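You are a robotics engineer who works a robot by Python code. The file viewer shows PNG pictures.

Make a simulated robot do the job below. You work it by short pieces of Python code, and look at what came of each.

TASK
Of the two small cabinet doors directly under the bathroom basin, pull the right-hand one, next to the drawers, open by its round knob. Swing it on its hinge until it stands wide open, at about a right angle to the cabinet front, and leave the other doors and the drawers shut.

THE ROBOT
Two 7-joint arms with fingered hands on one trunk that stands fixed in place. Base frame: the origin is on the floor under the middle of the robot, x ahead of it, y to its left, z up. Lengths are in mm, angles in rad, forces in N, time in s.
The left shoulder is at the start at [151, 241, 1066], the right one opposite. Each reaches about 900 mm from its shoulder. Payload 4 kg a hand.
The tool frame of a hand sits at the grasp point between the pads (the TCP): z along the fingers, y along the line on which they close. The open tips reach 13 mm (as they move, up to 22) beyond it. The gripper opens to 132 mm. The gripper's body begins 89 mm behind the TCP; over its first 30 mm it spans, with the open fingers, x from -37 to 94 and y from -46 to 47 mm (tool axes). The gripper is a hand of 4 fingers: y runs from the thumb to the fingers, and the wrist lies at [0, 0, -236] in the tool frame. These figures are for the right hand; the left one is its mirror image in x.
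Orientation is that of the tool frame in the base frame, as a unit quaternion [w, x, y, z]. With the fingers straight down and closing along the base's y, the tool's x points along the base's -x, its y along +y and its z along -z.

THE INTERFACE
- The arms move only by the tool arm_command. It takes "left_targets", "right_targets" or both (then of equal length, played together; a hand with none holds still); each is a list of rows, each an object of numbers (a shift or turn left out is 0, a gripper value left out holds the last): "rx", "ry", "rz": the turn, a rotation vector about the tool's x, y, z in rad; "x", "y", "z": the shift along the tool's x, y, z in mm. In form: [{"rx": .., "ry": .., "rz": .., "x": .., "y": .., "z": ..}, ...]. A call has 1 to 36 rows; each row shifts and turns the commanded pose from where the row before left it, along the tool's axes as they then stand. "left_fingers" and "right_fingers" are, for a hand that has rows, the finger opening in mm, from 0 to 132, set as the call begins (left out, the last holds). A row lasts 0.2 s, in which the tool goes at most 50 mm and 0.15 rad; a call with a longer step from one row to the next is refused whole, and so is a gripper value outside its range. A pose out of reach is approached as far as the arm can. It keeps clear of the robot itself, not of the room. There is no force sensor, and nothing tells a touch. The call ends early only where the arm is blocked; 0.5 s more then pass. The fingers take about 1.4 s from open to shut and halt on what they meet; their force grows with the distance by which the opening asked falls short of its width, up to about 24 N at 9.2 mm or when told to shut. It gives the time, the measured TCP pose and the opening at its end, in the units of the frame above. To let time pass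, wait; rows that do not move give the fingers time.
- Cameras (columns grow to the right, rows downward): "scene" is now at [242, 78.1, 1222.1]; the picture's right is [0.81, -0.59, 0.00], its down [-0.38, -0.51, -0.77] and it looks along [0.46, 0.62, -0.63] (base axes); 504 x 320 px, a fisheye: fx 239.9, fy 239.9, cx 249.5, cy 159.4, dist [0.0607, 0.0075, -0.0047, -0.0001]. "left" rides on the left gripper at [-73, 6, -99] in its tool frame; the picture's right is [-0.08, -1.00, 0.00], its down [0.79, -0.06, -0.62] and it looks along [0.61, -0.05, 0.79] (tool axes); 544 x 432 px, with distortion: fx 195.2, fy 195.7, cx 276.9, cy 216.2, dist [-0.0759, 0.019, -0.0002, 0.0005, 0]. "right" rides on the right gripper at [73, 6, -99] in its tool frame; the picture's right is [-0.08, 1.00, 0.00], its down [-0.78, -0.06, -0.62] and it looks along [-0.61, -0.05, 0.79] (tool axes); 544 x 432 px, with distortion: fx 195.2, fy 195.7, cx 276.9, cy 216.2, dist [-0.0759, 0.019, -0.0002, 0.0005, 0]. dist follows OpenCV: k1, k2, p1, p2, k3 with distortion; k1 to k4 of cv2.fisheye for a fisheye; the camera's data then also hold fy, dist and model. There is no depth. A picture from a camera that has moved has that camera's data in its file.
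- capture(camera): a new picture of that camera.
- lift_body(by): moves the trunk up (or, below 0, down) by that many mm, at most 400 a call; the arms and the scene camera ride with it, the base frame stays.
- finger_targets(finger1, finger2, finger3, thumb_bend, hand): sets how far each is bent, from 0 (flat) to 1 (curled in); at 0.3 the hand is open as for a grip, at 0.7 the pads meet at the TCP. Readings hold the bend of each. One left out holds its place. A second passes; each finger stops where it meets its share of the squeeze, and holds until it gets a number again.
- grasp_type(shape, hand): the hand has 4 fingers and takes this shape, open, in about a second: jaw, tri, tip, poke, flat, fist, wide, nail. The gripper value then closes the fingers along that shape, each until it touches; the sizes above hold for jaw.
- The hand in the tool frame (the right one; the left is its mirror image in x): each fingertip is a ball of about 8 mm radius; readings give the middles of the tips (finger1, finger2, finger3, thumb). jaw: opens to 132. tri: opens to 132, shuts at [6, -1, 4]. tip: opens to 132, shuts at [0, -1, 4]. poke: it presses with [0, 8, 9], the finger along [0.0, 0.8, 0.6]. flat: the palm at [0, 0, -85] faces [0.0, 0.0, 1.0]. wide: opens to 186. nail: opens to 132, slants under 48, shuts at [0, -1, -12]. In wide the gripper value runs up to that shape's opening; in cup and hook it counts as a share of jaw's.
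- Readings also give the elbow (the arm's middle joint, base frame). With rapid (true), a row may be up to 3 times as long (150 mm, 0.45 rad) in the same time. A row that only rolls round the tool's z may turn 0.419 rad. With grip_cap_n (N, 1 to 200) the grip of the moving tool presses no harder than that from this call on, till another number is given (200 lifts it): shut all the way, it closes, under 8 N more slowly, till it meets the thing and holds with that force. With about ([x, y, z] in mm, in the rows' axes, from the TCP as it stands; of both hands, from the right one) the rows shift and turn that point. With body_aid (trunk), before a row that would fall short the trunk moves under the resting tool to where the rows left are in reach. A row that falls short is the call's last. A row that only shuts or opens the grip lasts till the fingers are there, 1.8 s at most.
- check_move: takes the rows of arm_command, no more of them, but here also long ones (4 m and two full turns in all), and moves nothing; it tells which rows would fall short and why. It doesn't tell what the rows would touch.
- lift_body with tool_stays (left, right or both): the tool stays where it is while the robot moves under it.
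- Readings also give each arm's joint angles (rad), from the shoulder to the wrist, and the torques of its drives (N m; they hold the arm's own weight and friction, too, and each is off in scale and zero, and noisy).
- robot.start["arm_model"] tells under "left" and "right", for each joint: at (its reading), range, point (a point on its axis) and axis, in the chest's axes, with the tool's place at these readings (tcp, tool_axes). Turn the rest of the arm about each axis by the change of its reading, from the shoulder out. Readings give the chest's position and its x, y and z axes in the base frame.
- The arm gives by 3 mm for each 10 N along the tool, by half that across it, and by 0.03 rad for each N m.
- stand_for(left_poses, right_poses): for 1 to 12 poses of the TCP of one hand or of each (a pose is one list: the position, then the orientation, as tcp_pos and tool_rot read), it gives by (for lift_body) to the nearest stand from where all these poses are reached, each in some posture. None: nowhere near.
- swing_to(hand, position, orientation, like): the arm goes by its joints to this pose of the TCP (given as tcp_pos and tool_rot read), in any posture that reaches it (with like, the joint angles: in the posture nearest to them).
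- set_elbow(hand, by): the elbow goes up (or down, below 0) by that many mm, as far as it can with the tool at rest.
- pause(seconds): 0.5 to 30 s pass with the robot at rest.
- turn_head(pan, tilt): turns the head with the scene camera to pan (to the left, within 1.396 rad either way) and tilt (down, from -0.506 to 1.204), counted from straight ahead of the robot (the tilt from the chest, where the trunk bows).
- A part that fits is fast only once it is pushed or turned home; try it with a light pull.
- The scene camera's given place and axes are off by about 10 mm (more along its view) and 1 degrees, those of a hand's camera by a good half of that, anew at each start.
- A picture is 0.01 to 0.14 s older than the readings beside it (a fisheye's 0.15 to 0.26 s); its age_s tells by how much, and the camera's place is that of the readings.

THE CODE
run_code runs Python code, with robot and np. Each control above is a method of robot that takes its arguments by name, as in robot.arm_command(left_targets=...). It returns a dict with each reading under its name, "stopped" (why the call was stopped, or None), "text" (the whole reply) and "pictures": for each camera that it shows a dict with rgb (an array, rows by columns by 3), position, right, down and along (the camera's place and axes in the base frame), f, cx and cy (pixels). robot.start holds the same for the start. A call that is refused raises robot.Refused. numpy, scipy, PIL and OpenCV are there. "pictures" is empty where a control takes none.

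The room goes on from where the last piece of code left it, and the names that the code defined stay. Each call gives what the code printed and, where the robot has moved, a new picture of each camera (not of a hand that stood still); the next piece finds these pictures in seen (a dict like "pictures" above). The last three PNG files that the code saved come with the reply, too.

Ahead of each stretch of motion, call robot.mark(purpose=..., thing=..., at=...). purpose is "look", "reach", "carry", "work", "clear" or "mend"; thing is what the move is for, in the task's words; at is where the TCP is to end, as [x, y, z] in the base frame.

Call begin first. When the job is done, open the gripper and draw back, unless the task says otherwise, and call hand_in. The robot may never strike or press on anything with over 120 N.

Request:
begin()

```text
The code runs in /workdir/runs/start0.
time: 0.0
left_tcp_pos: [513.5, 378.8, 896.0]
left_tool_rot: [0.001, 0.0, 1.0, 0.001]
left_grip_width: 131.9
left_shape: jaw
left_bend: [0.3, 0.3, 0.3, 0.3]
left_fingertips: [[-23.1, 74.1, 5.7], [0.0, 73.8, 4.7], [23.2, 73.9, 5.4], [0.4, -75.9, 3.1]]
left_joint angles: [2.948, -0.227, -0.63, 2.059, 0.721, -0.817, 0.576]
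left_joint torques: [14.11, -1.44, -3.56, -5.22, -0.23, 0.05, -0.01]
left_elbow: [359.4, 184.6, 1333.0]
right_tcp_pos: [635.1, -49.3, 872.6]
right_tool_rot: [0.001, 0.0, 1.0, 0.0]
right_grip_width: 131.7
right_shape: jaw
right_bend: [0.3, 0.3, 0.3, 0.3]
right_fingertips: [[22.7, 74.8, 5.3], [0.3, 74.1, 5.6], [-23.1, 74.4, 4.5], [-0.3, -74.7, 3.8]]
right_joint angles: [2.742, -0.089, 0.48, 1.506, -0.363, -0.899, -0.935]
right_joint torques: [17.93, 4.35, 0.75, -4.38, 0.5, 0.14, -0.08]
right_elbow: [411.5, -199.4, 1285.5]
trunk travel left (down, up): [-85.0, 266.0]
chest position: [131.9, 1.4, 1074.2]
chest axes: [[0.9191, -0.0002, -0.3941], [0.0002, 1.0, 0.0], [0.3941, -0.0001, 0.9191]]
head pan, tilt: [0.935, 0.688]
at 0 s; pictures: scene, right, left
```

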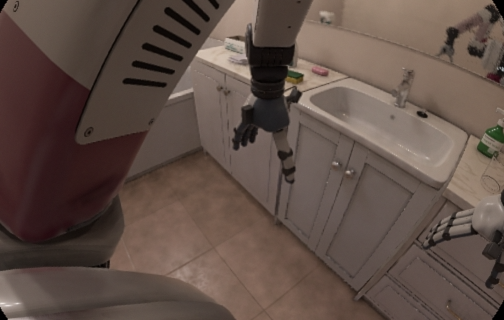

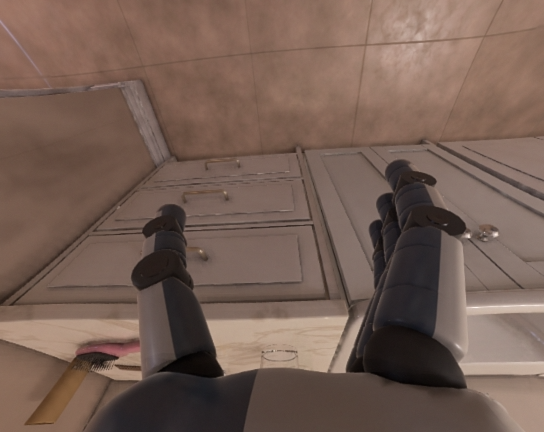

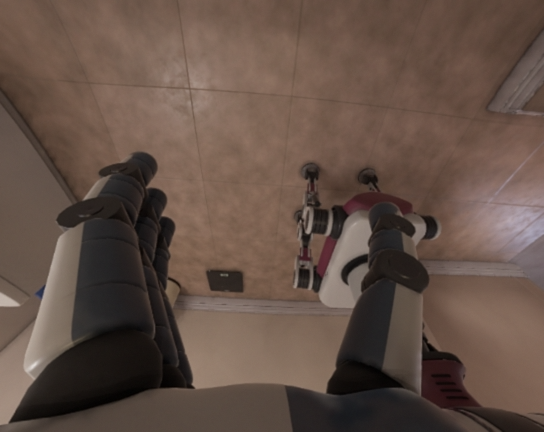

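```python
import cv2, json
from PIL import Image
st=robot.start
print(st.keys())
for k,p in st['pictures'].items():
    print(k,{a:(b if a!='rgb' else b.shape) for a,b in p.items()})
print(st['arm_model'])
def save(rgb,name,box=None,s=3,gam=1.0):
    im=rgb if box is None else rgb[box[1]:box[3],box[0]:box[2]]
    im=cv2.resize(im,None,fx=s,fy=s,interpolation=cv2.INTER_CUBIC)
    if gam!=1: im=(255*(im/255.)**gam).astype(np.uint8)
    Image.fromarray(im).save(name)
save(st['pictures']['scene']['rgb'],'s.png',s=3,gam=.75)
save(st['pictures']['right']['rgb'],'r.png',s=2.5,gam=.75)
```

```text
dict_keys(['stopped', 'text', 'time', 'left_tcp_pos', 'left_tool_rot', 'left_grip_width', 'left_shape', 'left_bend', 'left_fingertips', 'left_joint angles', 'left_joint torques', 'left_elbow', 'right_tcp_pos', 'right_tool_rot', 'right_grip_width', 'right_shape', 'right_bend', 'right_fingertips', 'right_joint angles', 'right_joint torques', 'right_elbow', 'trunk travel left (down, up)', 'chest position', 'chest axes', 'head pan, tilt', 'pictures', 'arm_model'])
scene {'position': array([ 242. ,   78.1, 1222.1]), 'right': array([ 0.805 , -0.5933,  0.    ]), 'down': array([-0.3764, -0.5106, -0.773 ]), 'along': array([ 0.4586,  0.6223, -0.6344]), 'f': 239.9, 'cx': 249.5, 'cy': 159.4, 'fy': 239.9, 'dist': array([ 0.0607,  0.0075, -0.0047, -0.0001]), 'model': 'fisheye', 'age_s': 0.184, 'rgb': (320, 504, 3)}
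right {'position': array([560.9, -41.3, 969.7]), 'right': array([ 7.640e-02,  9.971e-01, -4.000e-04]), 'down': array([ 0.7848, -0.0598,  0.6168]), 'along': array([ 0.6151, -0.0475, -0.7871]), 'f': 195.2, 'cx': 276.9, 'cy': 216.2, 'fy': 195.7, 'dist': array([-0.0759,  0.019 , -0.0002,  0.0005,  0.    ]), 'model': 'radial', 'age_s': 0.112, 'rgb': (432, 544, 3)}
left {'position': array([587.4, 383. , 992.2]), 'right': array([ 0.0752, -0.9971, -0.0018]), 'down': array([-0.7848, -0.0603,  0.6168]), 'along': array([-0.6152, -0.045 , -0.7871]), 'f': 195.2, 'cx': 276.9, 'cy': 216.2, 'fy': 195.7, 'dist': array([-0.0759,  0.019 , -0.0002,  0.0005,  0.    ]), 'model': 'radial', 'age_s': 0.107, 'rgb': (432, 544, 3)}
{'left': {'at': [2.94873, -0.22602, -0.62954, 2.05949, 0.7203, -0.81769, 0.57613], 'range': [[-1.15192, 2.96706], [-0.40143, 2.56563], [-2.56563, 2.56563], [0.03491, 2.51327], [-2.86234, 2.86234], [-2.00713, 2.00713], [-3.00197, 3.00197]], 'point': [[20.0, 170.2, 0.0], [20.0, 241.2, 0.0], [39.3, 218.1, 98.5], [109.1, 181.7, 327.5], [190.1, 245.9, 305.0], [327.0, 377.7, 203.4], [348.6, 377.7, 152.9]], 'axis': [[0.0, -1.0, 0.0], [-0.9814, 0.0, 0.1918], [-0.1869, 0.2241, -0.9565], [-0.5431, 0.7878, 0.2907], [-0.6351, -0.6118, 0.4716], [0.7705, -0.545, 0.3306], [-0.3945, -0.0002, 0.9189]], 'slides': [False, False, False, False, False, False, False], 'tcp': [420.2, 377.8, -13.8], 'tool_axes': [[-0.9189, 0.0001, -0.3945], [0.0001, 1.0, 0.0002], [0.3945, 0.0002, -0.9189]]}, 'right': {'at': [2.74209, -0.08831, 0.47979, 1.50674, -0.36338, -0.89954, -0.9355], 'range': [[-1.15192, 2.96706], [-0.40143, 2.56563], [-2.56563, 2.56563], [0.03491, 2.51327], [-2.86234, 2.86234], [-2.00713, 2.00713], [-3.00197, 3.00197]], 'point': [[20.0, -170.2, 0.0], [20.0, -241.2, 0.0], [59.9, -232.1, 94.5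], [177.4, -196.9, 303.3], [271.2, -148.0, 299.1], [448.8, -48.0, 229.5], [470.5, -48.0, 179.0]], 'axis': [[0.0, -1.0, 0.0], [0.9213, 0.0, -0.389], [0.3875, 0.0883, 0.9177], [-0.4557, 0.8836, 0.1074], [0.8245, 0.4645, -0.3231], [0.5451, -0.8051, 0.2338], [0.3942, 0.0, -0.919]], 'slides': [False, False, False, False, False, False, False], 'tcp': [541.9, -48.0, 12.3], 'tool_axes': [[-0.919, 0.0003, -0.3942], [0.0003, 1.0, 0.0002], [0.3942, 0.0, -0.919]]}}
at 0 s; pictures: s.png, r.png
```

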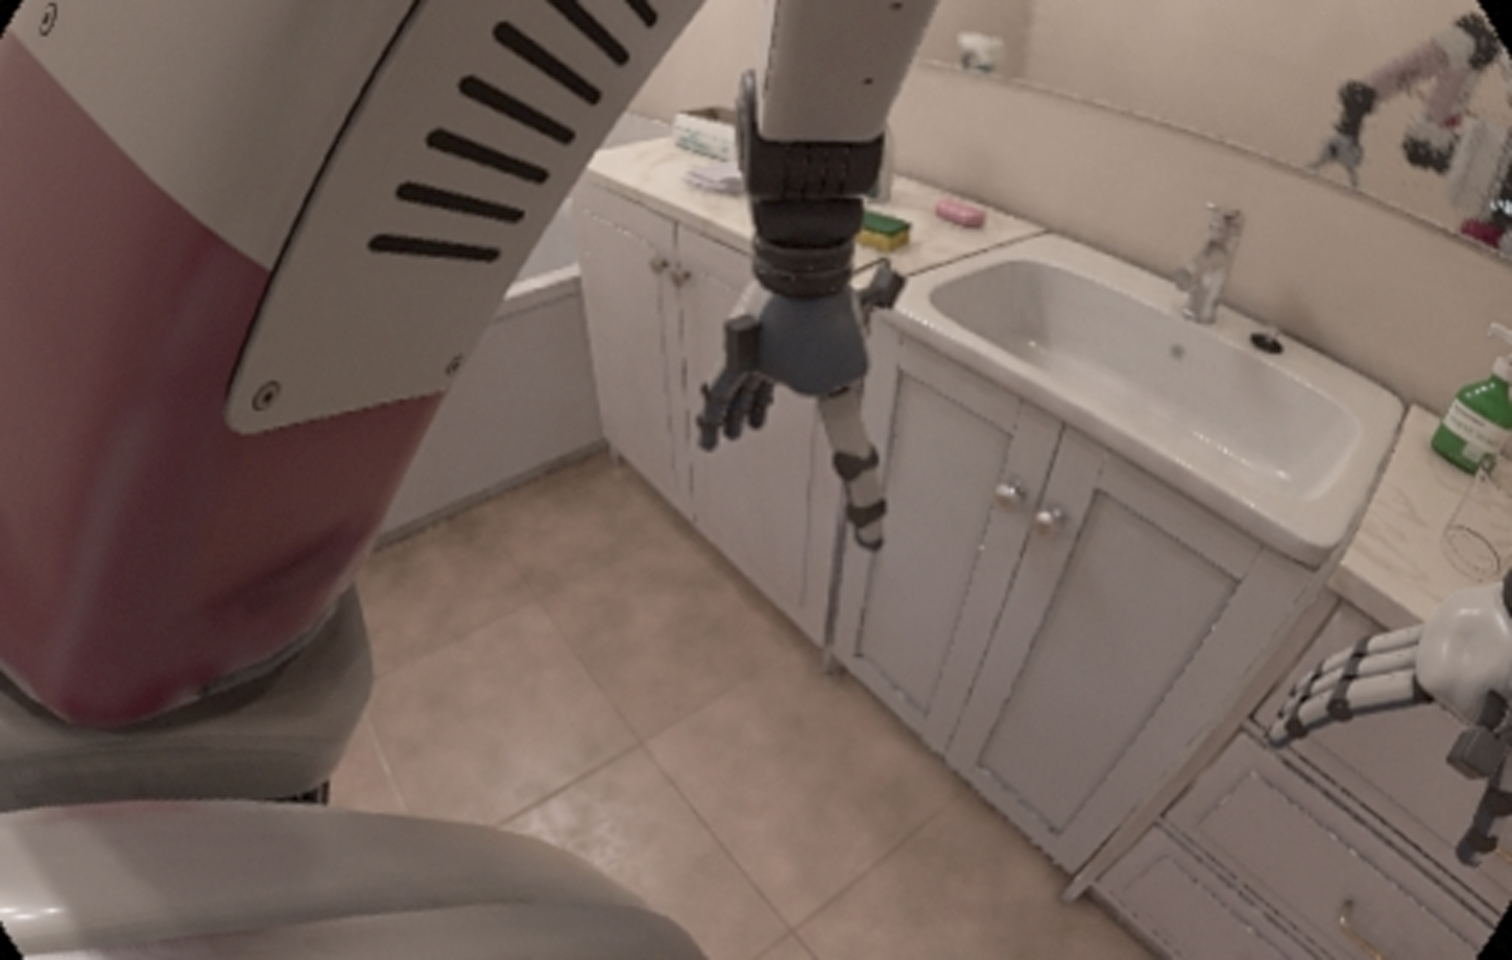

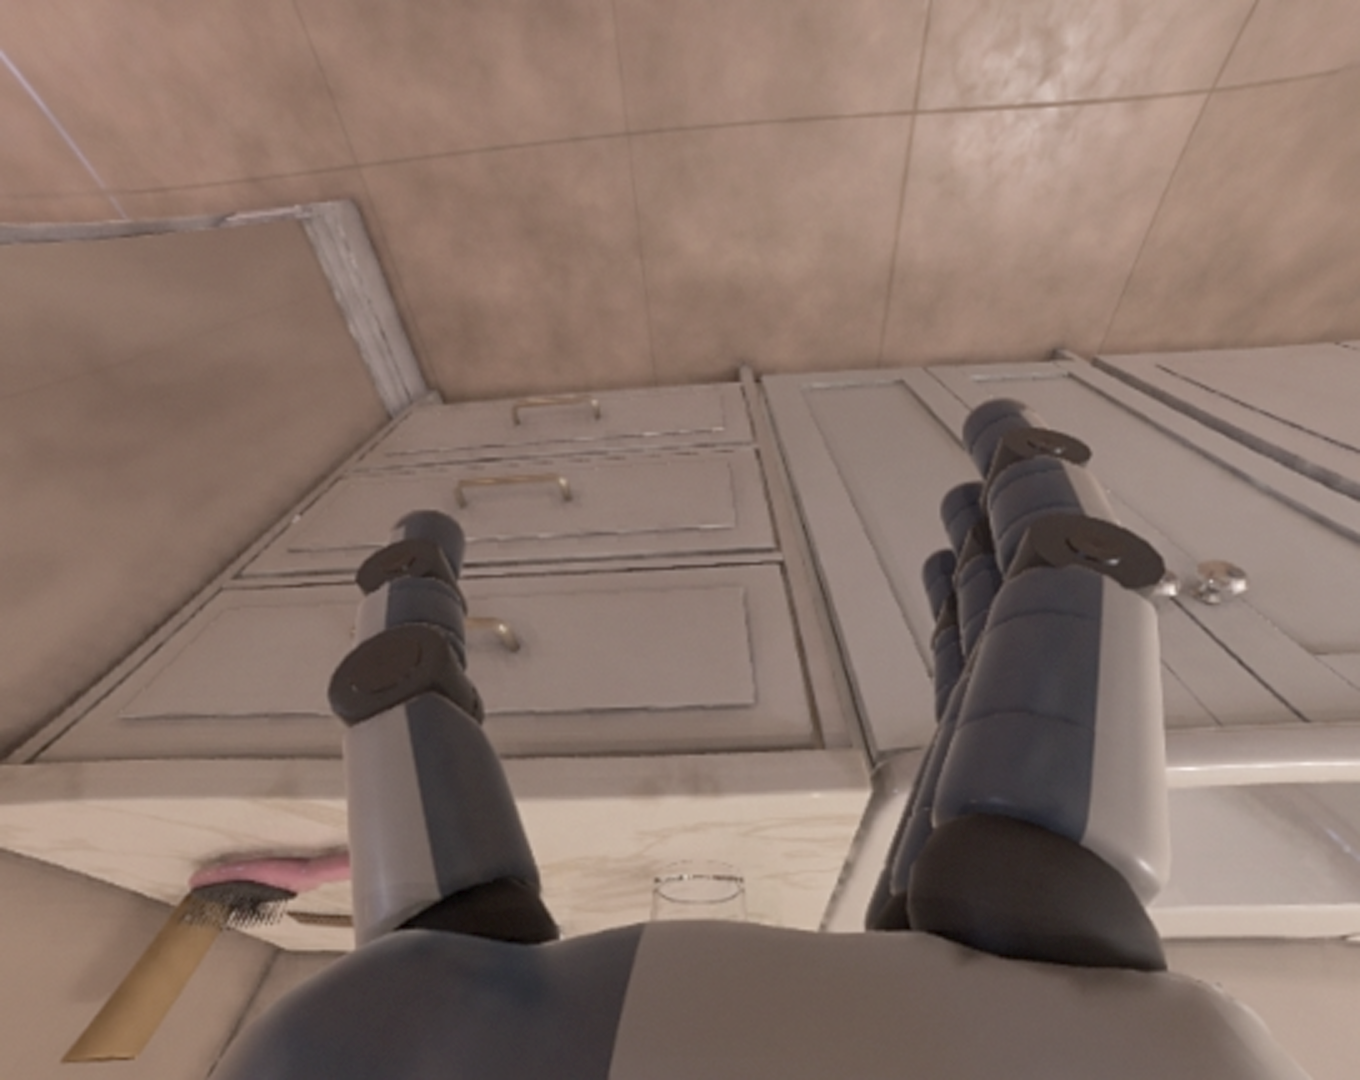

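```python
from scipy.spatial.transform import Rotation as Rot
def ray(p,u,v):
    K=np.array([[p['f'],0,p['cx']],[0,p['fy'],p['cy']],[0,0,1.]])
    pt=np.array([[[u,v]]],float)
    if p['model']=='fisheye': n=cv2.fisheye.undistortPoints(pt,K,np.array(p['dist'],float))[0,0]
    else: n=cv2.undistortPointsIter(pt,K,np.array(p['dist'],float),None,None,(cv2.TERM_CRITERIA_COUNT|cv2.TERM_CRITERIA_EPS,100,1e-9))[0,0]
    d=n[0]*p['right']+n[1]*p['down']+p['along']
    return np.array(p['position'],float),d/np.linalg.norm(d)
def proj(p,X):
    X=np.atleast_2d(np.array(X,float))-p['position']
    c=np.stack([X@p['right'],X@p['down'],X@p['along']],1)
    K=np.array([[p['f'],0,p['cx']],[0,p['fy'],p['cy']],[0,0,1.]])
    if p['model']=='fisheye': o,_=cv2.fisheye.projectPoints(c[:,None,:],np.zeros(3),np.zeros(3),K,np.array(p['dist'],float))
    else: o,_=cv2.projectPoints(c,np.zeros(3),np.zeros(3),K,np.array(p['dist'],float))
    return o[:,0,:]
def tri(*rs):
    A=np.zeros((3,3));b=np.zeros(3)
    for o,d in rs:
        M=np.eye(3)-np.outer(d,d);A+=M;b+=M@o
    X=np.linalg.solve(A,b)
    return X,[float(np.linalg.norm(np.cross(X-o,d))) for o,d in rs]
def hit(r,ax,val):
    o,d=r;return o+d*(val-o[ax])/d[ax]
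S0=st['pictures']['scene'];R0=st['pictures']['right']
def s_(u,v,s=3,p=None,box=(0,0)): return ray(p or S0,(u+.5)/s-.5+box[0],(v+.5)/s-.5+box[1])
def r_(u,v,s=2.5,p=None,box=(0,0)): return ray(p or R0,(u+.5)/s-.5+box[0],(v+.5)/s-.5+box[1])
np.set_printoptions(precision=1,suppress=True)
print('left knob',tri(s_(1008,491),r_(1221,578)))
print('right knob',tri(s_(1047,519),r_(1155,583)))
print('door bottom right',tri(s_(1068,872),r_(762,377)))
print('door bottom mid',tri(s_(946,755),r_(922,368)))
print('door top mid',tri(s_(1062,422),r_(1310,720)))
print('leg foot',tri(s_(1066,900),r_(745,367)), hit(s_(1066,900),2,0),hit(r_(745,367),2,0))
print('leg foot2',tri(s_(828,674),r_(1060,351)), hit(s_(828,674),2,0),hit(r_(1060,351),2,0))
print('tile',tri(s_(640,744),r_(1212,90)), hit(s_(640,744),2,0),hit(r_(1212,90),2,0))
print('tile',tri(s_(792,932),r_(915,113)), hit(s_(792,932),2,0),hit(r_(915,113),2,0))
save(S0['rgb'],'s.png',box=(290,110,460,310),s=6,gam=.75)
save(R0['rgb'],'r.png',box=(290,130,544,340),s=5,gam=.75)
```

```text
left knob (array([877.3, 410.8, 670.3]), [3.576974449847888, 3.576974449847756])
right knob (array([876.9, 349.3, 670.1]), [2.5355883838035758, 2.5355883838036153])
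door bottom right (array([892.9,  69. ,  61.1]), [6.184826268325235, 6.18482626832532])
door bottom mid (array([892.3, 367.7,  68.2]), [5.2927157490122, 5.292715749011956])
door top mid (array([891.9, 374.7, 793.2]), [1.4970956880130337, 1.497095688013029])
leg foot (array([895.6,  40.2, -16.8]), [2.3912310857744585, 2.3912310857744052]) [888.2  42.7   0. ] [888.6  36.8   0. ]
leg foot2 (array([901.7, 693.5, -33.5]), [2.5712713920248773, 2.571271392024745]) [881.7 675.1   0. ] [892.4 671.2   0. ]
tile (array([500.7, 795.4, -53. ]), [5.9831311996399545, 5.98313119964001]) [485.8 760.6  -0. ] [507.3 757.7   0. ]
tile (array([502.8, 314.3, -23.3]), [2.0131300998680794, 2.013130099868192]) [496.7 308.1   0. ] [505.1 307.7   0. ]
at 0 s; pictures: s.png, r.png
```

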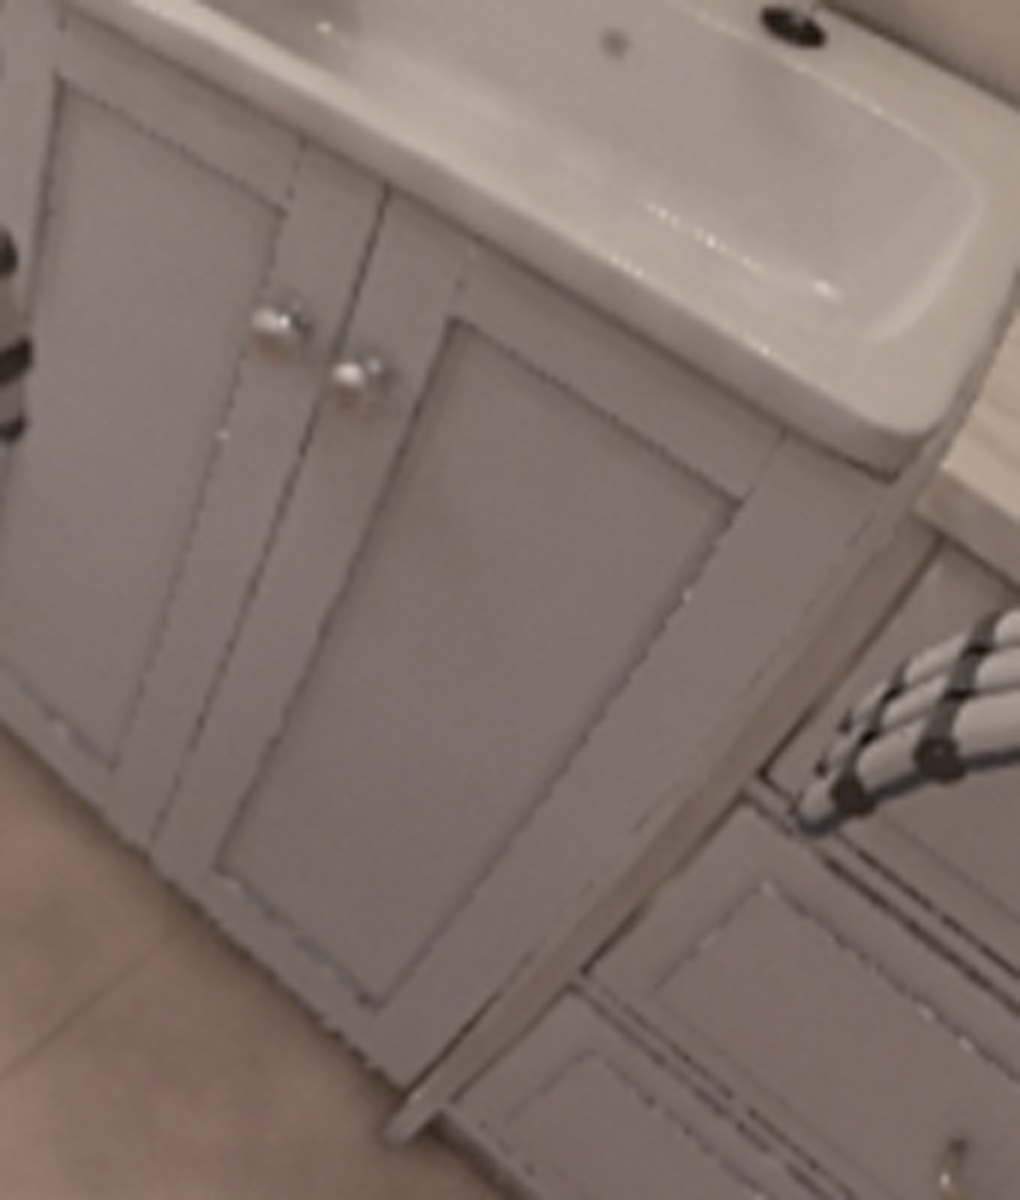

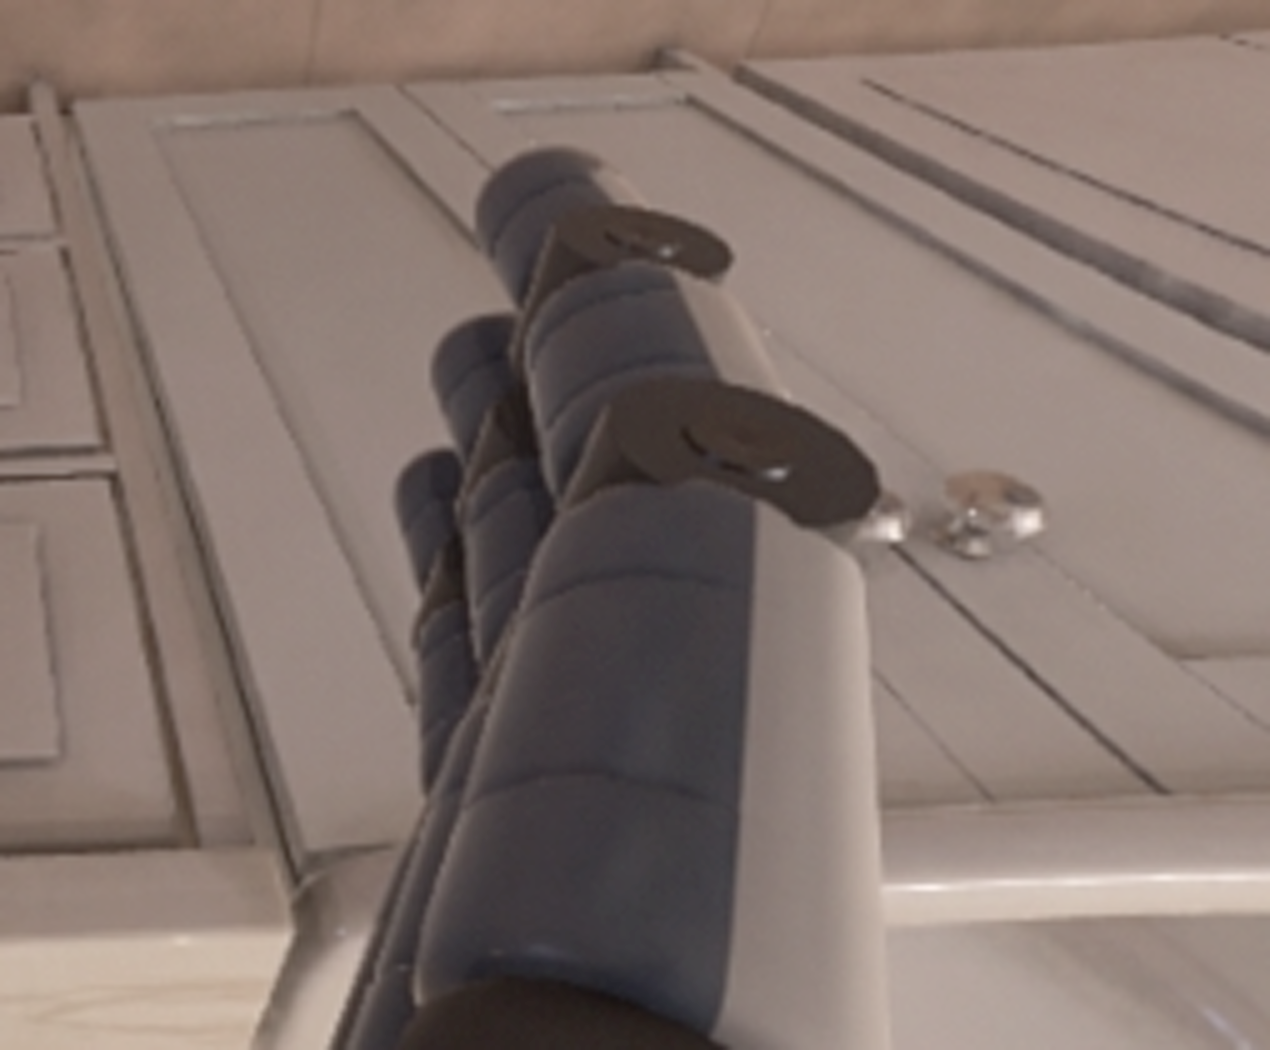

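```python
from scipy.optimize import least_squares
AM=st['arm_model']
def q2R(q): return Rot.from_quat([q[1],q[2],q[3],q[0]]).as_matrix()
def R2q(R):
    q=Rot.from_matrix(R).as_quat(); return [float(q[3]),float(q[0]),float(q[1]),float(q[2])]
CP=np.array(st['chest position']);CR=np.array(st['chest axes']).T
def fk(q,h='left',CP=CP,CR=CR):
    m=AM[h];R=np.eye(3);t=np.zeros(3);pts=[]
    for i in range(7):
        p=np.array(m['point'][i]);a=np.array(m['axis'][i]);a=a/np.linalg.norm(a)
        pts.append(CP+CR@(R@p+t))
        Ri=Rot.from_rotvec(a*(q[i]-m['at'][i])).as_matrix()
        t=t+R@(p-Ri@p);R=R@Ri
    return CP+CR@(R@np.array(m['tcp'])+t),CR@R@np.array(m['tool_axes']).T,np.array(pts)
print(fk(st['left_joint angles']))
def ori(yaw,pitch,roll=0):
    # z along heading, pitched down; y up (fingers on top) at roll 0
    B=np.array([[0,0,1],[1,0,0],[0,1,0.]])
    return Rot.from_euler('ZY',[yaw,pitch],degrees=True).as_matrix()@B@Rot.from_euler('z',roll,degrees=True).as_matrix()
def ik(P,R,q0,h='left',**k):
    rg=np.array(AM[h]['range']);q0=np.clip(q0,rg[:,0]+.031,rg[:,1]-.031)
    def f(q):
        p,r,_=fk(q,h,**k)
        return np.r_[p-P,200*Rot.from_matrix(r@R.T).as_rotvec(),1.0*(q-q0)]
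    s=least_squares(f,q0,bounds=(rg[:,0]+.03,rg[:,1]-.03))
    return s.x,np.linalg.norm(s.fun[:6])
H=np.array([890,68.]);K0=np.array([868,343,673.])
def knob(th,K0=K0,H=H):
    c,s=np.cos(np.radians(th)),np.sin(np.radians(th));d=K0[:2]-H
    return np.array([H[0]+c*d[0]-s*d[1],H[1]+s*d[0]+c*d[1],K0[2]])
for pitch in (0,15,30):
  for th,yaws in ((0,(-30,-15,0)),(45,(10,25,40)),(90,(30,45,60,75))):
    for y in yaws:
        pose=list(map(float,knob(th)))+R2q(ori(y,pitch))
        r=robot.stand_for(left_poses=[pose])
        print(pitch,th,y,r['text'][:150].replace('\n',' | '))
```

```text
(array([513.1, 379.3, 895.9]), array([[-1.,  0.,  0.],
       [ 0.,  1.,  0.],
       [-0.,  0., -1.]]), array([[ 150.3,  171.6, 1066.3],
       [ 150.3,  242.6, 1066.3],
       [ 206.9,  219.4, 1149.2],
       [ 361.4,  182.7, 1332. ],
       [ 427. ,  246.9, 1279.5],
       [ 512.9,  378.9, 1132.3],
       [ 512.9,  379. , 1077.4]]))
0 0 -30 by: None
0 0 -15 by: None
0 0 0 by: 0.0
0 45 10 by: 0.0
0 45 25 by: 0.0
0 45 40 by: 0.0
0 90 30 by: 0.0
0 90 45 by: 0.0
0 90 60 by: None
0 90 75 by: None
15 0 -30 by: None
15 0 -15 by: 0.0
15 0 0 by: 0.0
15 45 10 by: 0.0
15 45 25 by: 0.0
15 45 40 by: 0.0
15 90 30 by: 0.0
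15 90 45 by: 0.0
15 90 60 by: None
15 90 75 by: None
30 0 -30 by: None
30 0 -15 by: 0.0
30 0 0 by: 0.0
30 45 10 by: 0.0
30 45 25 by: 0.0
30 45 40 by: 0.0
30 90 30 by: 0.0
30 90 45 by: None
30 90 60 by: None
30 90 75 by: None
at 0 s; pictures: scene
```

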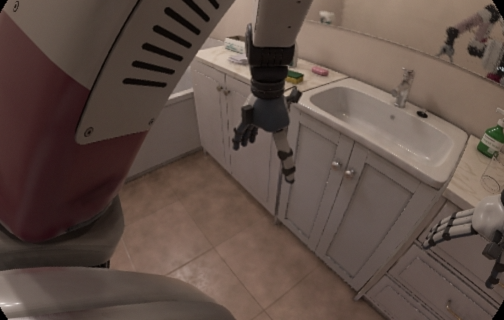

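```python
np.set_printoptions(precision=2,suppress=True)
rng=np.random.default_rng(0)
def iks(P,R,h='left',n=12,**k):
    rg=np.array(AM[h]['range']);out=[]
    for i in range(n):
        q,e=ik(P,R,rng.uniform(rg[:,0],rg[:,1]),h,**k); q,e=ik(P,R,q,h,**k)
        out.append((e,q))
    out.sort(key=lambda a:a[0]);return out
for pitch,y in ((0,45),(15,45),(15,60),(0,60),(30,45)):
    o=iks(knob(90),ori(y,pitch),n=8)
    print(pitch,y)
    for e,q in o[:5]: print('   ',round(e,1),q,fk(q)[2][3])
for pitch in (0,15,30,45):
  for th,yaws in ((0,(0,20,40,50)),(90,(60,90))):
    for y in yaws:
        pose=list(map(float,knob(th)))+R2q(ori(y,pitch))
        r=robot.stand_for(right_poses=[pose])
        print('R',pitch,th,y,r['text'][:150].replace('\n',' | '))
```

```text
0 45
    0.0 [ 0.94 -0.18  1.77  0.97 -0.94  1.97 -1.27] [325.86 151.01 784.29]
    0.0 [ 0.72 -0.28  2.2   0.97 -1.44  1.73 -1.37] [266.85 124.26 764.39]
    0.0 [ 0.95 -0.18  1.75  0.97 -0.92  1.98 -1.27] [328.36 151.54 785.68]
    0.0 [ 0.63 -0.35  2.4   0.97 -1.66  1.61 -1.37] [242.64 104.37 764.47]
    0.0 [ 0.75 -0.26  2.14  0.97 -1.37  1.77 -1.37] [275.92 130.2  765.76]
15 45
    0.0 [ 1.73 -0.37  0.67  1.23  0.93  1.89 -0.45] [448.43 100.36 968.07]
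    0.0 [ 0.96 -0.11  1.84  1.23  2.39 -1.98  1.77] [334.38 175.61 782.81]
    0.0 [ 1.66 -0.29  0.8   1.23 -2.39 -1.98  2.61] [449.86 121.91 946.07]
    0.0 [ 1.66 -0.29  0.8   1.23  0.75  1.98 -0.53] [449.91 121.99 946.12]
    86.6 [ 1.95 -0.37  0.51  1.65 -2.15 -1.72 -2.97] [ 463.97  104.18 1031.42]
15 60
    0.0 [ 0.93 -0.34  2.13  0.88 -0.95  1.98 -1.31] [322.37 102.87 802.47]
    0.0 [ 0.93 -0.34  2.13  0.88  2.19 -1.98  1.83] [322.44 102.78 802.56]
    8.6 [ 1.62 -0.37  0.83  0.96  0.92  1.98 -0.56] [435.45  97.1  938.73]
    8.6 [ 1.62 -0.37  0.83  0.96 -2.23 -1.98  2.58] [435.42  97.1  938.66]
    8.6 [ 1.62 -0.37  0.83  0.96 -2.23 -1.98  2.58] [435.42  97.1  938.66]
0 60
    11.4 [ 0.95 -0.37  2.03  0.66 -1.06  1.98 -1.21] [321.43  92.59 807.55]
    11.4 [ 0.95 -0.37  2.03  0.66 -1.06  1.98 -1.21] [321.43  92.59 807.55]
    45.6 [ 1.55 -0.37  0.74  0.89  0.77  1.98 -0.6 ] [425.34  98.84 916.49]
    45.6 [ 1.55 -0.37  0.74  0.89 -2.37 -1.98  2.54] [425.22  98.83 916.28]
    113.5 [ 1.79 -0.37  0.57  1.39 -2.03 -1.98 -2.97] [454.17 102.57 983.73]
30 45
    0.0 [ 0.62 -0.31  2.42  1.41  2.01 -1.65  1.38] [241.69 120.15 757.45]
    0.0 [ 1.97 -0.37  0.64  1.41  1.2   1.59 -0.39] [ 463.33  101.11 1038.79]
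    0.0 [ 0.96 -0.07  1.96  1.41 -0.56  1.98 -1.46] [339.34 191.31 782.79]
    173.1 [-1.12  2.54 -2.14  2.17  0.57  1.29 -0.69] [ 447.49  417.   1062.89]
    205.9 [ 1.75  0.25  0.55  1.88  2.83 -1.58 -2.97] [472.12 312.35 964.68]
R 0 0 0 by: None
R 0 0 20 by: None
R 0 0 40 by: None
R 0 0 50 by: None
R 0 90 60 by: 0.0
R 0 90 90 by: 0.0
R 15 0 0 by: None
R 15 0 20 by: None
R 15 0 40 by: None
R 15 0 50 by: None
R 15 90 60 by: 0.0
R 15 90 90 by: 0.0
R 30 0 0 by: None
R 30 0 20 by: None
R 30 0 40 by: None
R 30 0 50 by: None
R 30 90 60 by: 0.0
R 30 90 90 by: 0.0
R 45 0 0 by: None
R 45 0 20 by: None
R 45 0 40 by: None
R 45 0 50 by: None
R 45 90 60 by: 0.0
R 45 90 90 by: 0.0
at 0 s; pictures: scene
```

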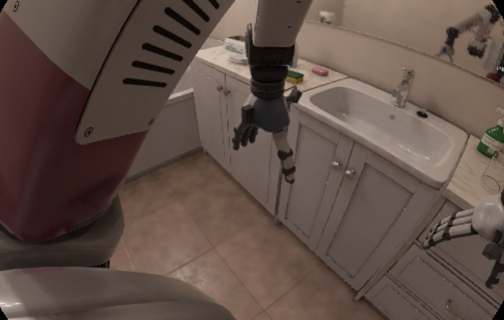

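```python
from scipy.spatial.transform import Slerp
def rows_from(P,R,poses):
    rows=[]
    for p,r in poses:
        d=R.T@(np.array(p)-P);w=Rot.from_matrix(R.T@r).as_rotvec()
        rows.append(dict(x=float(d[0]),y=float(d[1]),z=float(d[2]),rx=float(w[0]),ry=float(w[1]),rz=float(w[2])))
        P,R=np.array(p,float),r
    return rows
P0=np.array(st['left_tcp_pos']);Rl0=q2R(st['left_tool_rot'])
for roll in (0,180):
  for pitch,y0,y1 in ((15,-10,40),(15,-10,30),(5,0,40)):
    R1=ori(y0,pitch,roll)
    poses=[(knob(0)-90*R1[:,2],R1)]+[(knob(t),ori(y0+(y1-y0)*t/90,pitch,roll)) for t in range(0,91,10)]
    r=robot.check_move(left_targets=rows_from(P0,Rl0,poses))
    print(roll,pitch,y0,y1,r['text'][:600],'\n')
```

```text
0 15 -10 40 every row is in reach
left fingertips at the last pose, as now bent (base frame): [[648.0, 42.0, 743.0], [633.0, 60.0, 743.0], [618.0, 78.0, 743.0], [602.0, 34.0, 599.0]] 

0 15 -10 30 every row is in reach
left fingertips at the last pose, as now bent (base frame): [[647.0, 37.0, 743.0], [635.0, 57.0, 743.0], [624.0, 77.0, 743.0], [600.0, 37.0, 599.0]] 

0 5 0 40 left hand would fall short: row 11 (row 11: the arm would meet the robot's body; short by 48.0 mm and 0.07 rad; another posture of the arm reaches the last pose; with body_aid the robot looks for a place from which the rows are in reach)
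left fingertips at the last pose, as now bent (base frame): [[638.0, 34.0, 746.0], [623.0, 52.0, 746.0], [608.0, 70.0, 746.0], [612.0, 43.0, 597.0]] 

180 15 -10 40 every row is in reach
left fingertips at the last pose, as now bent (base frame): [[589.0, 53.0, 600.0], [603.0, 35.0, 600.0], [618.0, 18.0, 600.0], [633.0, 60.0, 745.0]] 

180 15 -10 30 every row is in reach
left fingertips at the last pose, as now bent (base frame): [[590.0, 57.0, 600.0], [602.0, 37.0, 600.0], [613.0, 17.0, 600.0], [635.0, 56.0, 745.0]] 

180 5 0 40 every row is in reach
left fingertips at the last pose, as now bent (base frame): [[598.0, 61.0, 599.0], [613.0, 43.0, 599.0], [628.0, 26.0, 599.0], [623.0, 51.0, 748.0]]
at 0 s; pictures: scene
```

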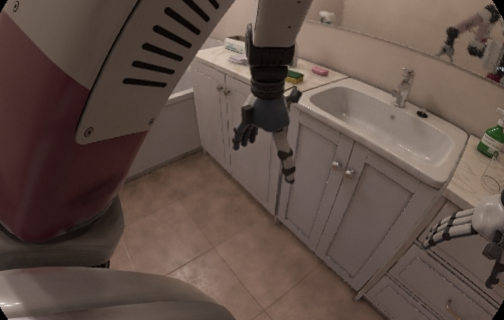

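```python
def path(P,R,P1,R1,n=None,vmax=45,wmax=.14):
    P,P1=np.array(P,float),np.array(P1,float)
    ang=np.linalg.norm(Rot.from_matrix(R.T@R1).as_rotvec());dist=np.linalg.norm(P1-P)
    need=max(dist/vmax,ang/wmax)
    if n is None: n=int(np.ceil(need+1))+(1 if need>3 else 0)
    w=np.ones(n)
    if n>=6: w[0]=w[-1]=.35;w[1]=w[-2]=.75
    elif n>=3: w[0]=w[-1]=.55
    s=np.cumsum(w)/w.sum();s[-1]=1
    sl=Slerp([0,1],Rot.from_matrix([R,R1]))
    return [(P+(P1-P)*a,sl(a).as_matrix()) for a in s]
def show(r):
    print({k:r[k] for k in r if k.startswith('left') or k in('stopped','time','right_tcp_pos','chest position')})
Rg=ori(-10,15,180)
Ppre=knob(0)-125*Rg[:,2]
ps=path(P0,Rl0,Ppre,Rg)
rows=rows_from(P0,Rl0,ps)
arc=[(knob(t),ori(-10+50*t/90,15,180)) for t in range(0,91,10)]
c=robot.check_move(left_targets=rows_from(P0,Rl0,ps+arc));print(len(rows),Ppre,c['text'])
if c['text'].startswith('every row'):
    robot.mark(purpose='reach',thing='round knob of the right-hand door under the basin',at=[float(a) for a in Ppre])
    r=robot.arm_command(left_targets=rows,left_fingers=132);show(r)
    Pc,Rc=Ppre.copy(),Rg.copy()
```

```text
16 [749.09 363.97 705.35] every row is in reach
left fingertips at the last pose, as now bent (base frame): [[589.0, 53.0, 600.0], [603.0, 35.0, 600.0], [618.0, 17.0, 600.0], [633.0, 60.0, 745.0]]
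{'stopped': None, 'time': 3.8, 'left_tcp_pos': [748.4, 362.5, 703.4], 'left_tool_rot': [0.39, -0.51, 0.609, -0.466], 'left_grip_width': 131.9, 'left_shape': 'jaw', 'left_bend': [0.3, 0.3, 0.3, 0.3], 'left_fingertips': [[-23.1, 74.1, 5.7], [0.0, 73.8, 4.7], [23.2, 73.9, 5.4], [0.4, -75.9, 3.1]], 'left_joint angles': [2.068, 0.675, 0.257, 1.588, 2.377, -1.033, -0.19], 'left_joint torques': [17.65, -1.89, 3.18, -2.56, -0.35, -0.93, -0.08], 'left_elbow': [424.1, 449.2, 1063.8], 'right_tcp_pos': [635.0, -49.4, 872.7], "left joints allow a turn about the tool's z of": [3.491, -4.887], 'chest position': [131.6, 0.0, 1075.5]}
at 4 s; pictures: scene, left
```

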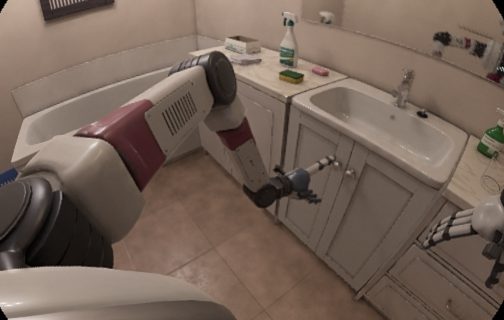

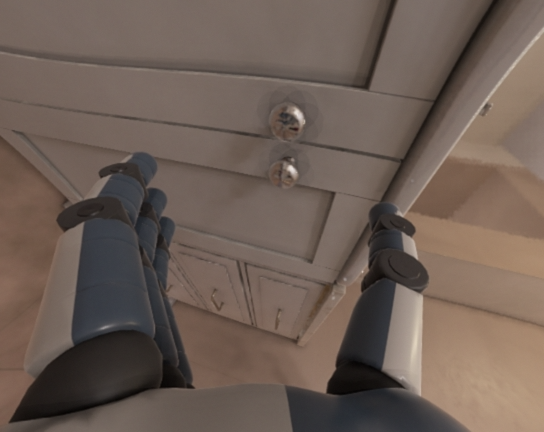

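```python
L1=seen['left'];S1=seen['scene'];R1p=robot.capture(camera='right')['pictures']['right']
print({a:b for a,b in L1.items() if a!='rgb'})
save(L1['rgb'],'l.png',box=(240,85,340,205),s=9,gam=.8)
save(L1['rgb'],'l2.png',s=2.5,gam=.8)
save(R1p['rgb'],'r.png',box=(400,130,544,300),s=6,gam=.8)
```

```text
{'position': array([665.1, 452.2, 723. ]), 'right': array([0.27, 0.03, 0.96]), 'down': array([-0.71, -0.67,  0.22]), 'along': array([ 0.65, -0.74, -0.16]), 'f': 195.2, 'cx': 276.9, 'cy': 216.2, 'fy': 195.7, 'dist': array([-0.08,  0.02, -0.  ,  0.  ,  0.  ]), 'model': 'radial', 'age_s': 0.093}
at 4 s; pictures: l.png, l2.png, r.png
```

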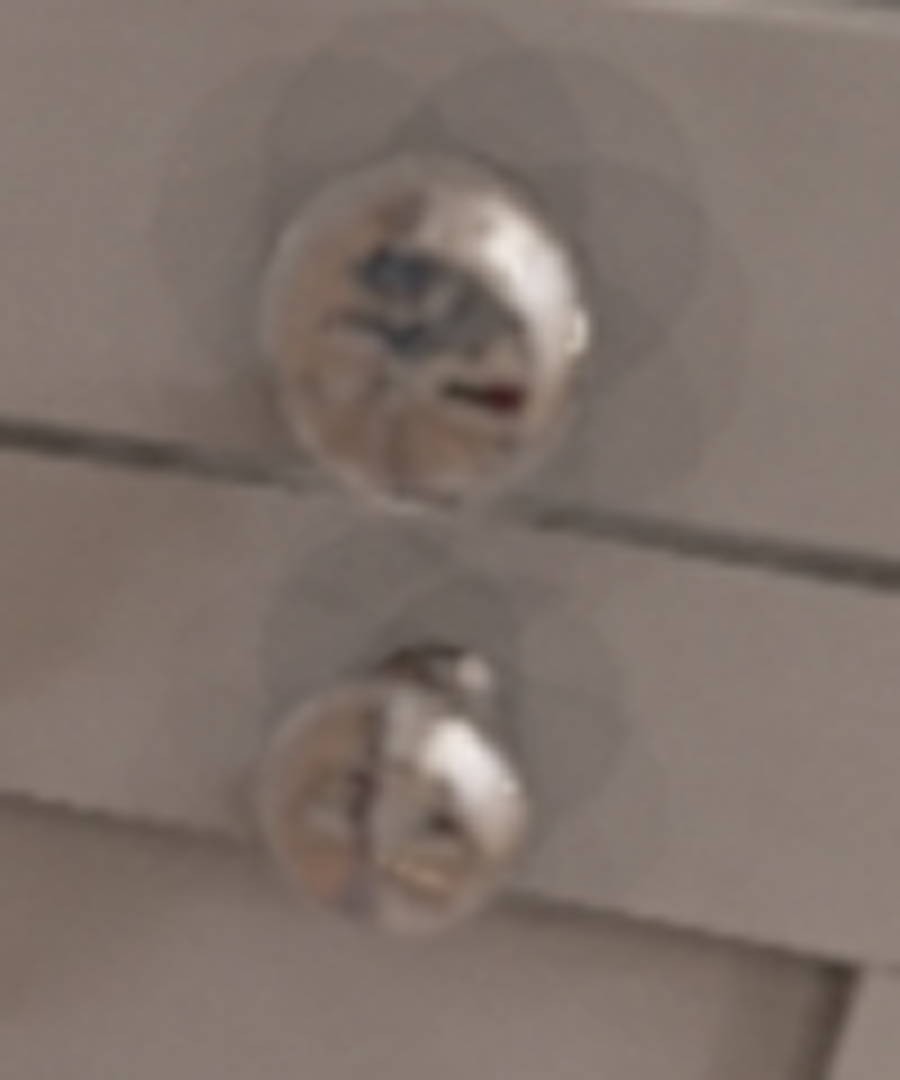

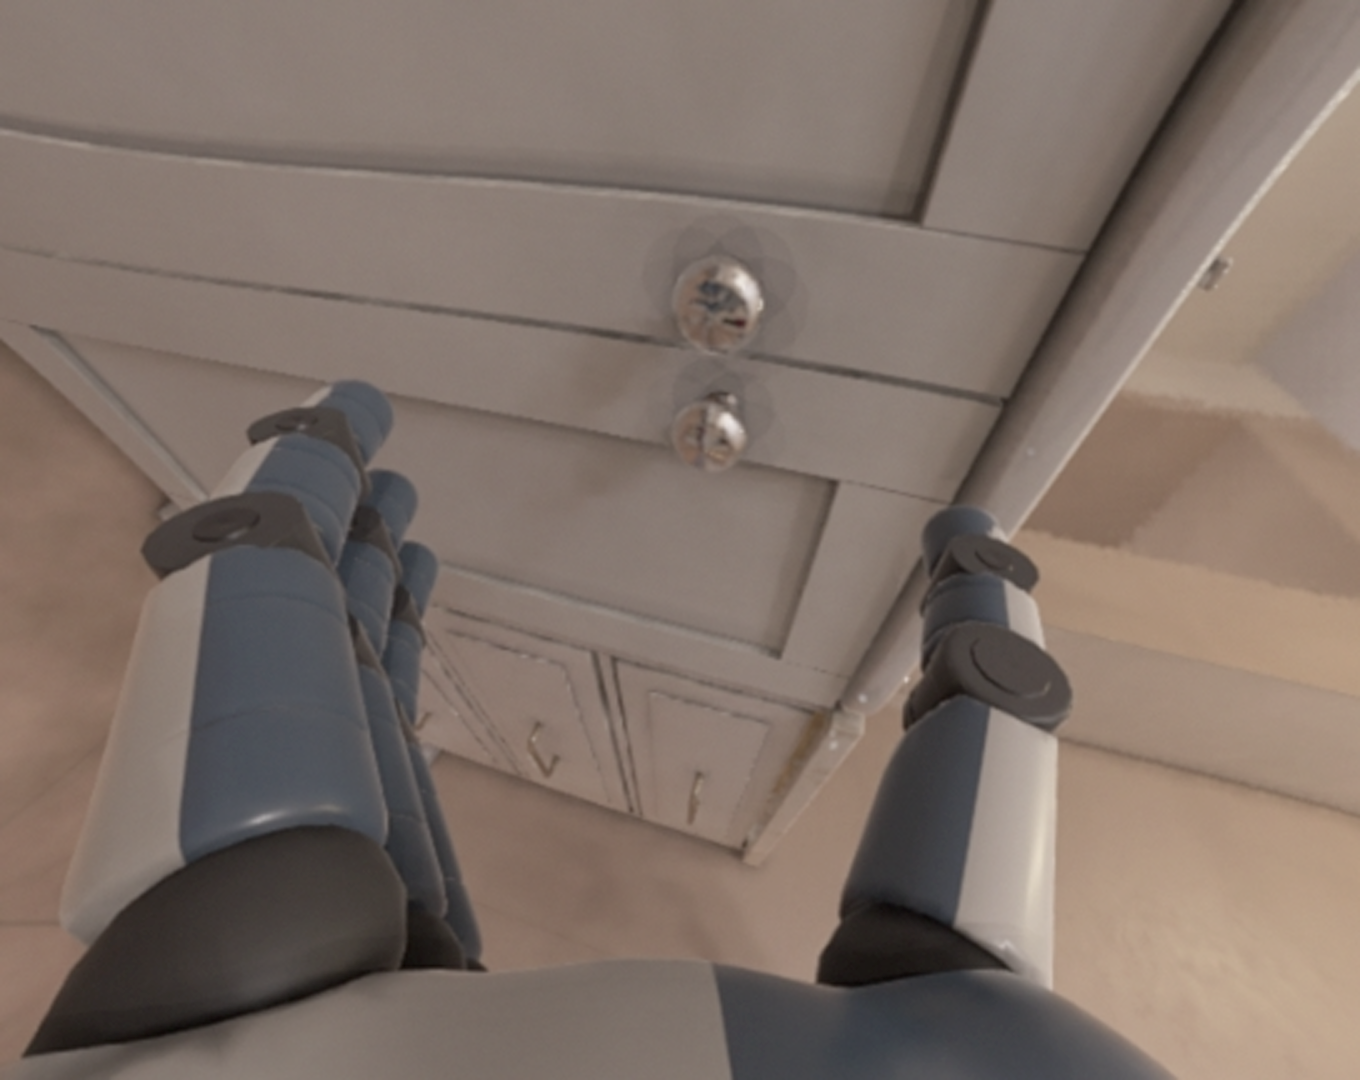

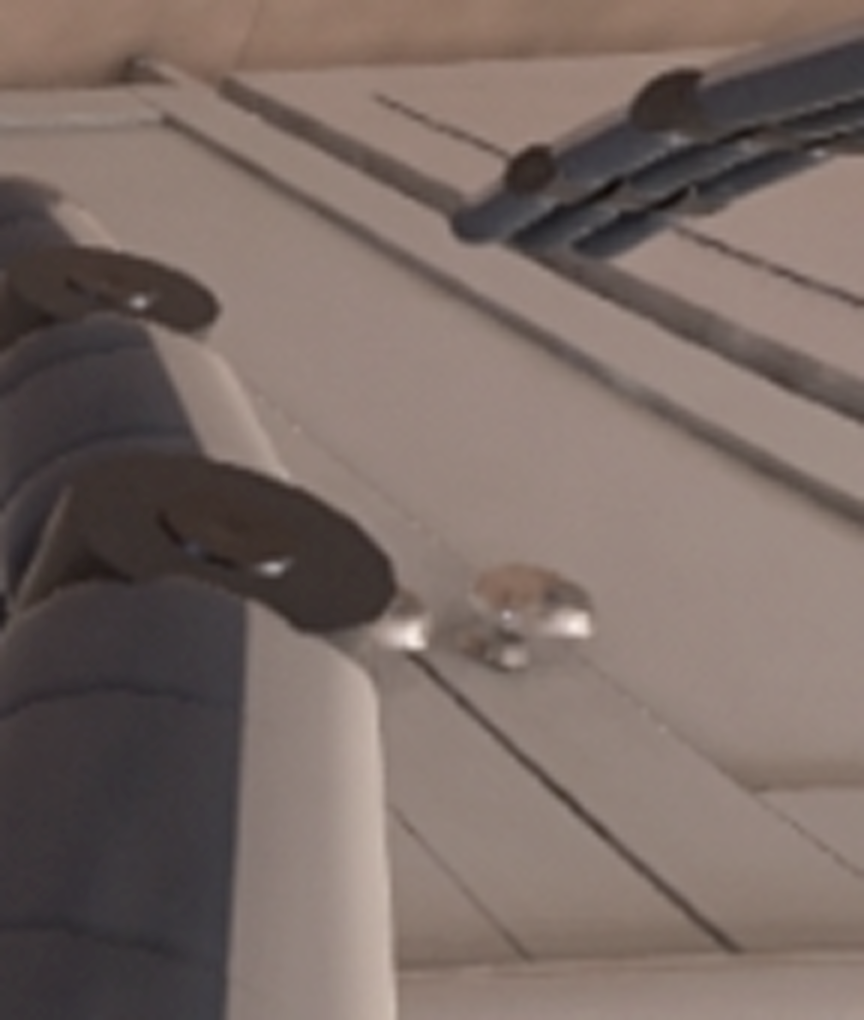

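```python
def px(u,v,s,box=(0,0)): return np.array([(u+.5)/s-.5+box[0],(v+.5)/s-.5+box[1]])
def tips(r,h='left'):
    return np.array(r[h+'_tcp_pos'])+np.array(r[h+'_fingertips'])@q2R(r[h+'_tool_rot']).T
def draw(p,X,name,box=None,s=4,gam=.8,rad=3):
    box=box or (0,0,p['rgb'].shape[1],p['rgb'].shape[0])
    im=cv2.resize(p['rgb'][box[1]:box[3],box[0]:box[2]],None,fx=s,fy=s,interpolation=cv2.INTER_CUBIC)
    im=np.ascontiguousarray((255*(im/255.)**gam).astype(np.uint8))
    for u,v in proj(p,X):
        if abs(u)<3000 and abs(v)<3000: cv2.circle(im,(int(round((u-box[0]+.5)*s-.5)),int(round((v-box[1]+.5)*s-.5))),rad,(0,255,0),-1)
    Image.fromarray(im).save(name)
r1=r
bl=(240,85);bs=(290,110);br=(400,130);br5=(290,130)
obs={'kL':{'L':px(425,333,9,bl),'R':px(533,601,6,br),'S':px(277,327,6,bs)},
 'kR':{'L':px(394,808,9,bl),'S':px(354,378,6,bs)},
 'pTL':{'L':px(836,481,2.5),'S':px(455,318,6,bs)},
 'pTR':{'L':px(780,657,2.5),'S':px(741,499,6,bs)},
 'lTR':{'L':px(922,224,2.5),'S':px(286,209,6,bs),'R':px(755,791,6,br)},
 'pBR':{'S':px(376,1012,6,bs),'R':px(155,120,5,br5)},
 'pBL':{'S':px(215,868,6,bs),'R':px(355,110,5,br5),'L':px(35,325,2.5)},
 'dBR':{'S':px(408,1088,6,bs),'R':px(76,101,5,br5)},
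 'dBM':{'S':px(151,857,6,bs),'R':px(400,86,5,br5)},
}
cams={'L':L1,'R':R0,'S':S0}
for k,o in obs.items(): print(k,tri(*[ray(cams[c],*o[c]) for c in o]))
T=tips(r1);TR=tips(st,'right')
draw(L1,T,'l.png',box=(60,120,460,300),s=4)
draw(R1p,np.r_[T,TR],'r.png',box=(120,120,544,260),s=4)
draw(S1,np.r_[T,TR],'s.png',box=(260,130,504,300),s=6)
```

```text
kL (array([849.96, 385.13, 688.2 ]), [8.596138387660822, 4.973584891119837, 12.038675619057562])
kR (array([840.1 , 331.3 , 693.66]), [9.91847463577485, 9.918474635774903])
pTL (array([867.04, 297.48, 751.22]), [6.4906082305804045, 6.490608230580409])
pTR (array([867.69, 120.28, 753.08]), [7.780735109004821, 7.780735109004507])
lTR (array([874.33, 413.07, 751.96]), [6.428920355333965, 9.387210078500404, 4.127969351925482])
pBR (array([873.24, 123.04, 161.14]), [3.0460908076725226, 3.046090807672387])
pBL (array([869.85, 295.93, 161.41]), [6.169700441968746, 5.690328886827407, 4.980774685969896])
dBR (array([869.73,  62.3 , 113.  ]), [3.9158921377872633, 3.915892137787107])
dBM (array([885.54, 365.17,  76.6 ]), [0.8007205500657966, 0.8007205500653829])
at 4 s; pictures: l.png, r.png, s.png
```

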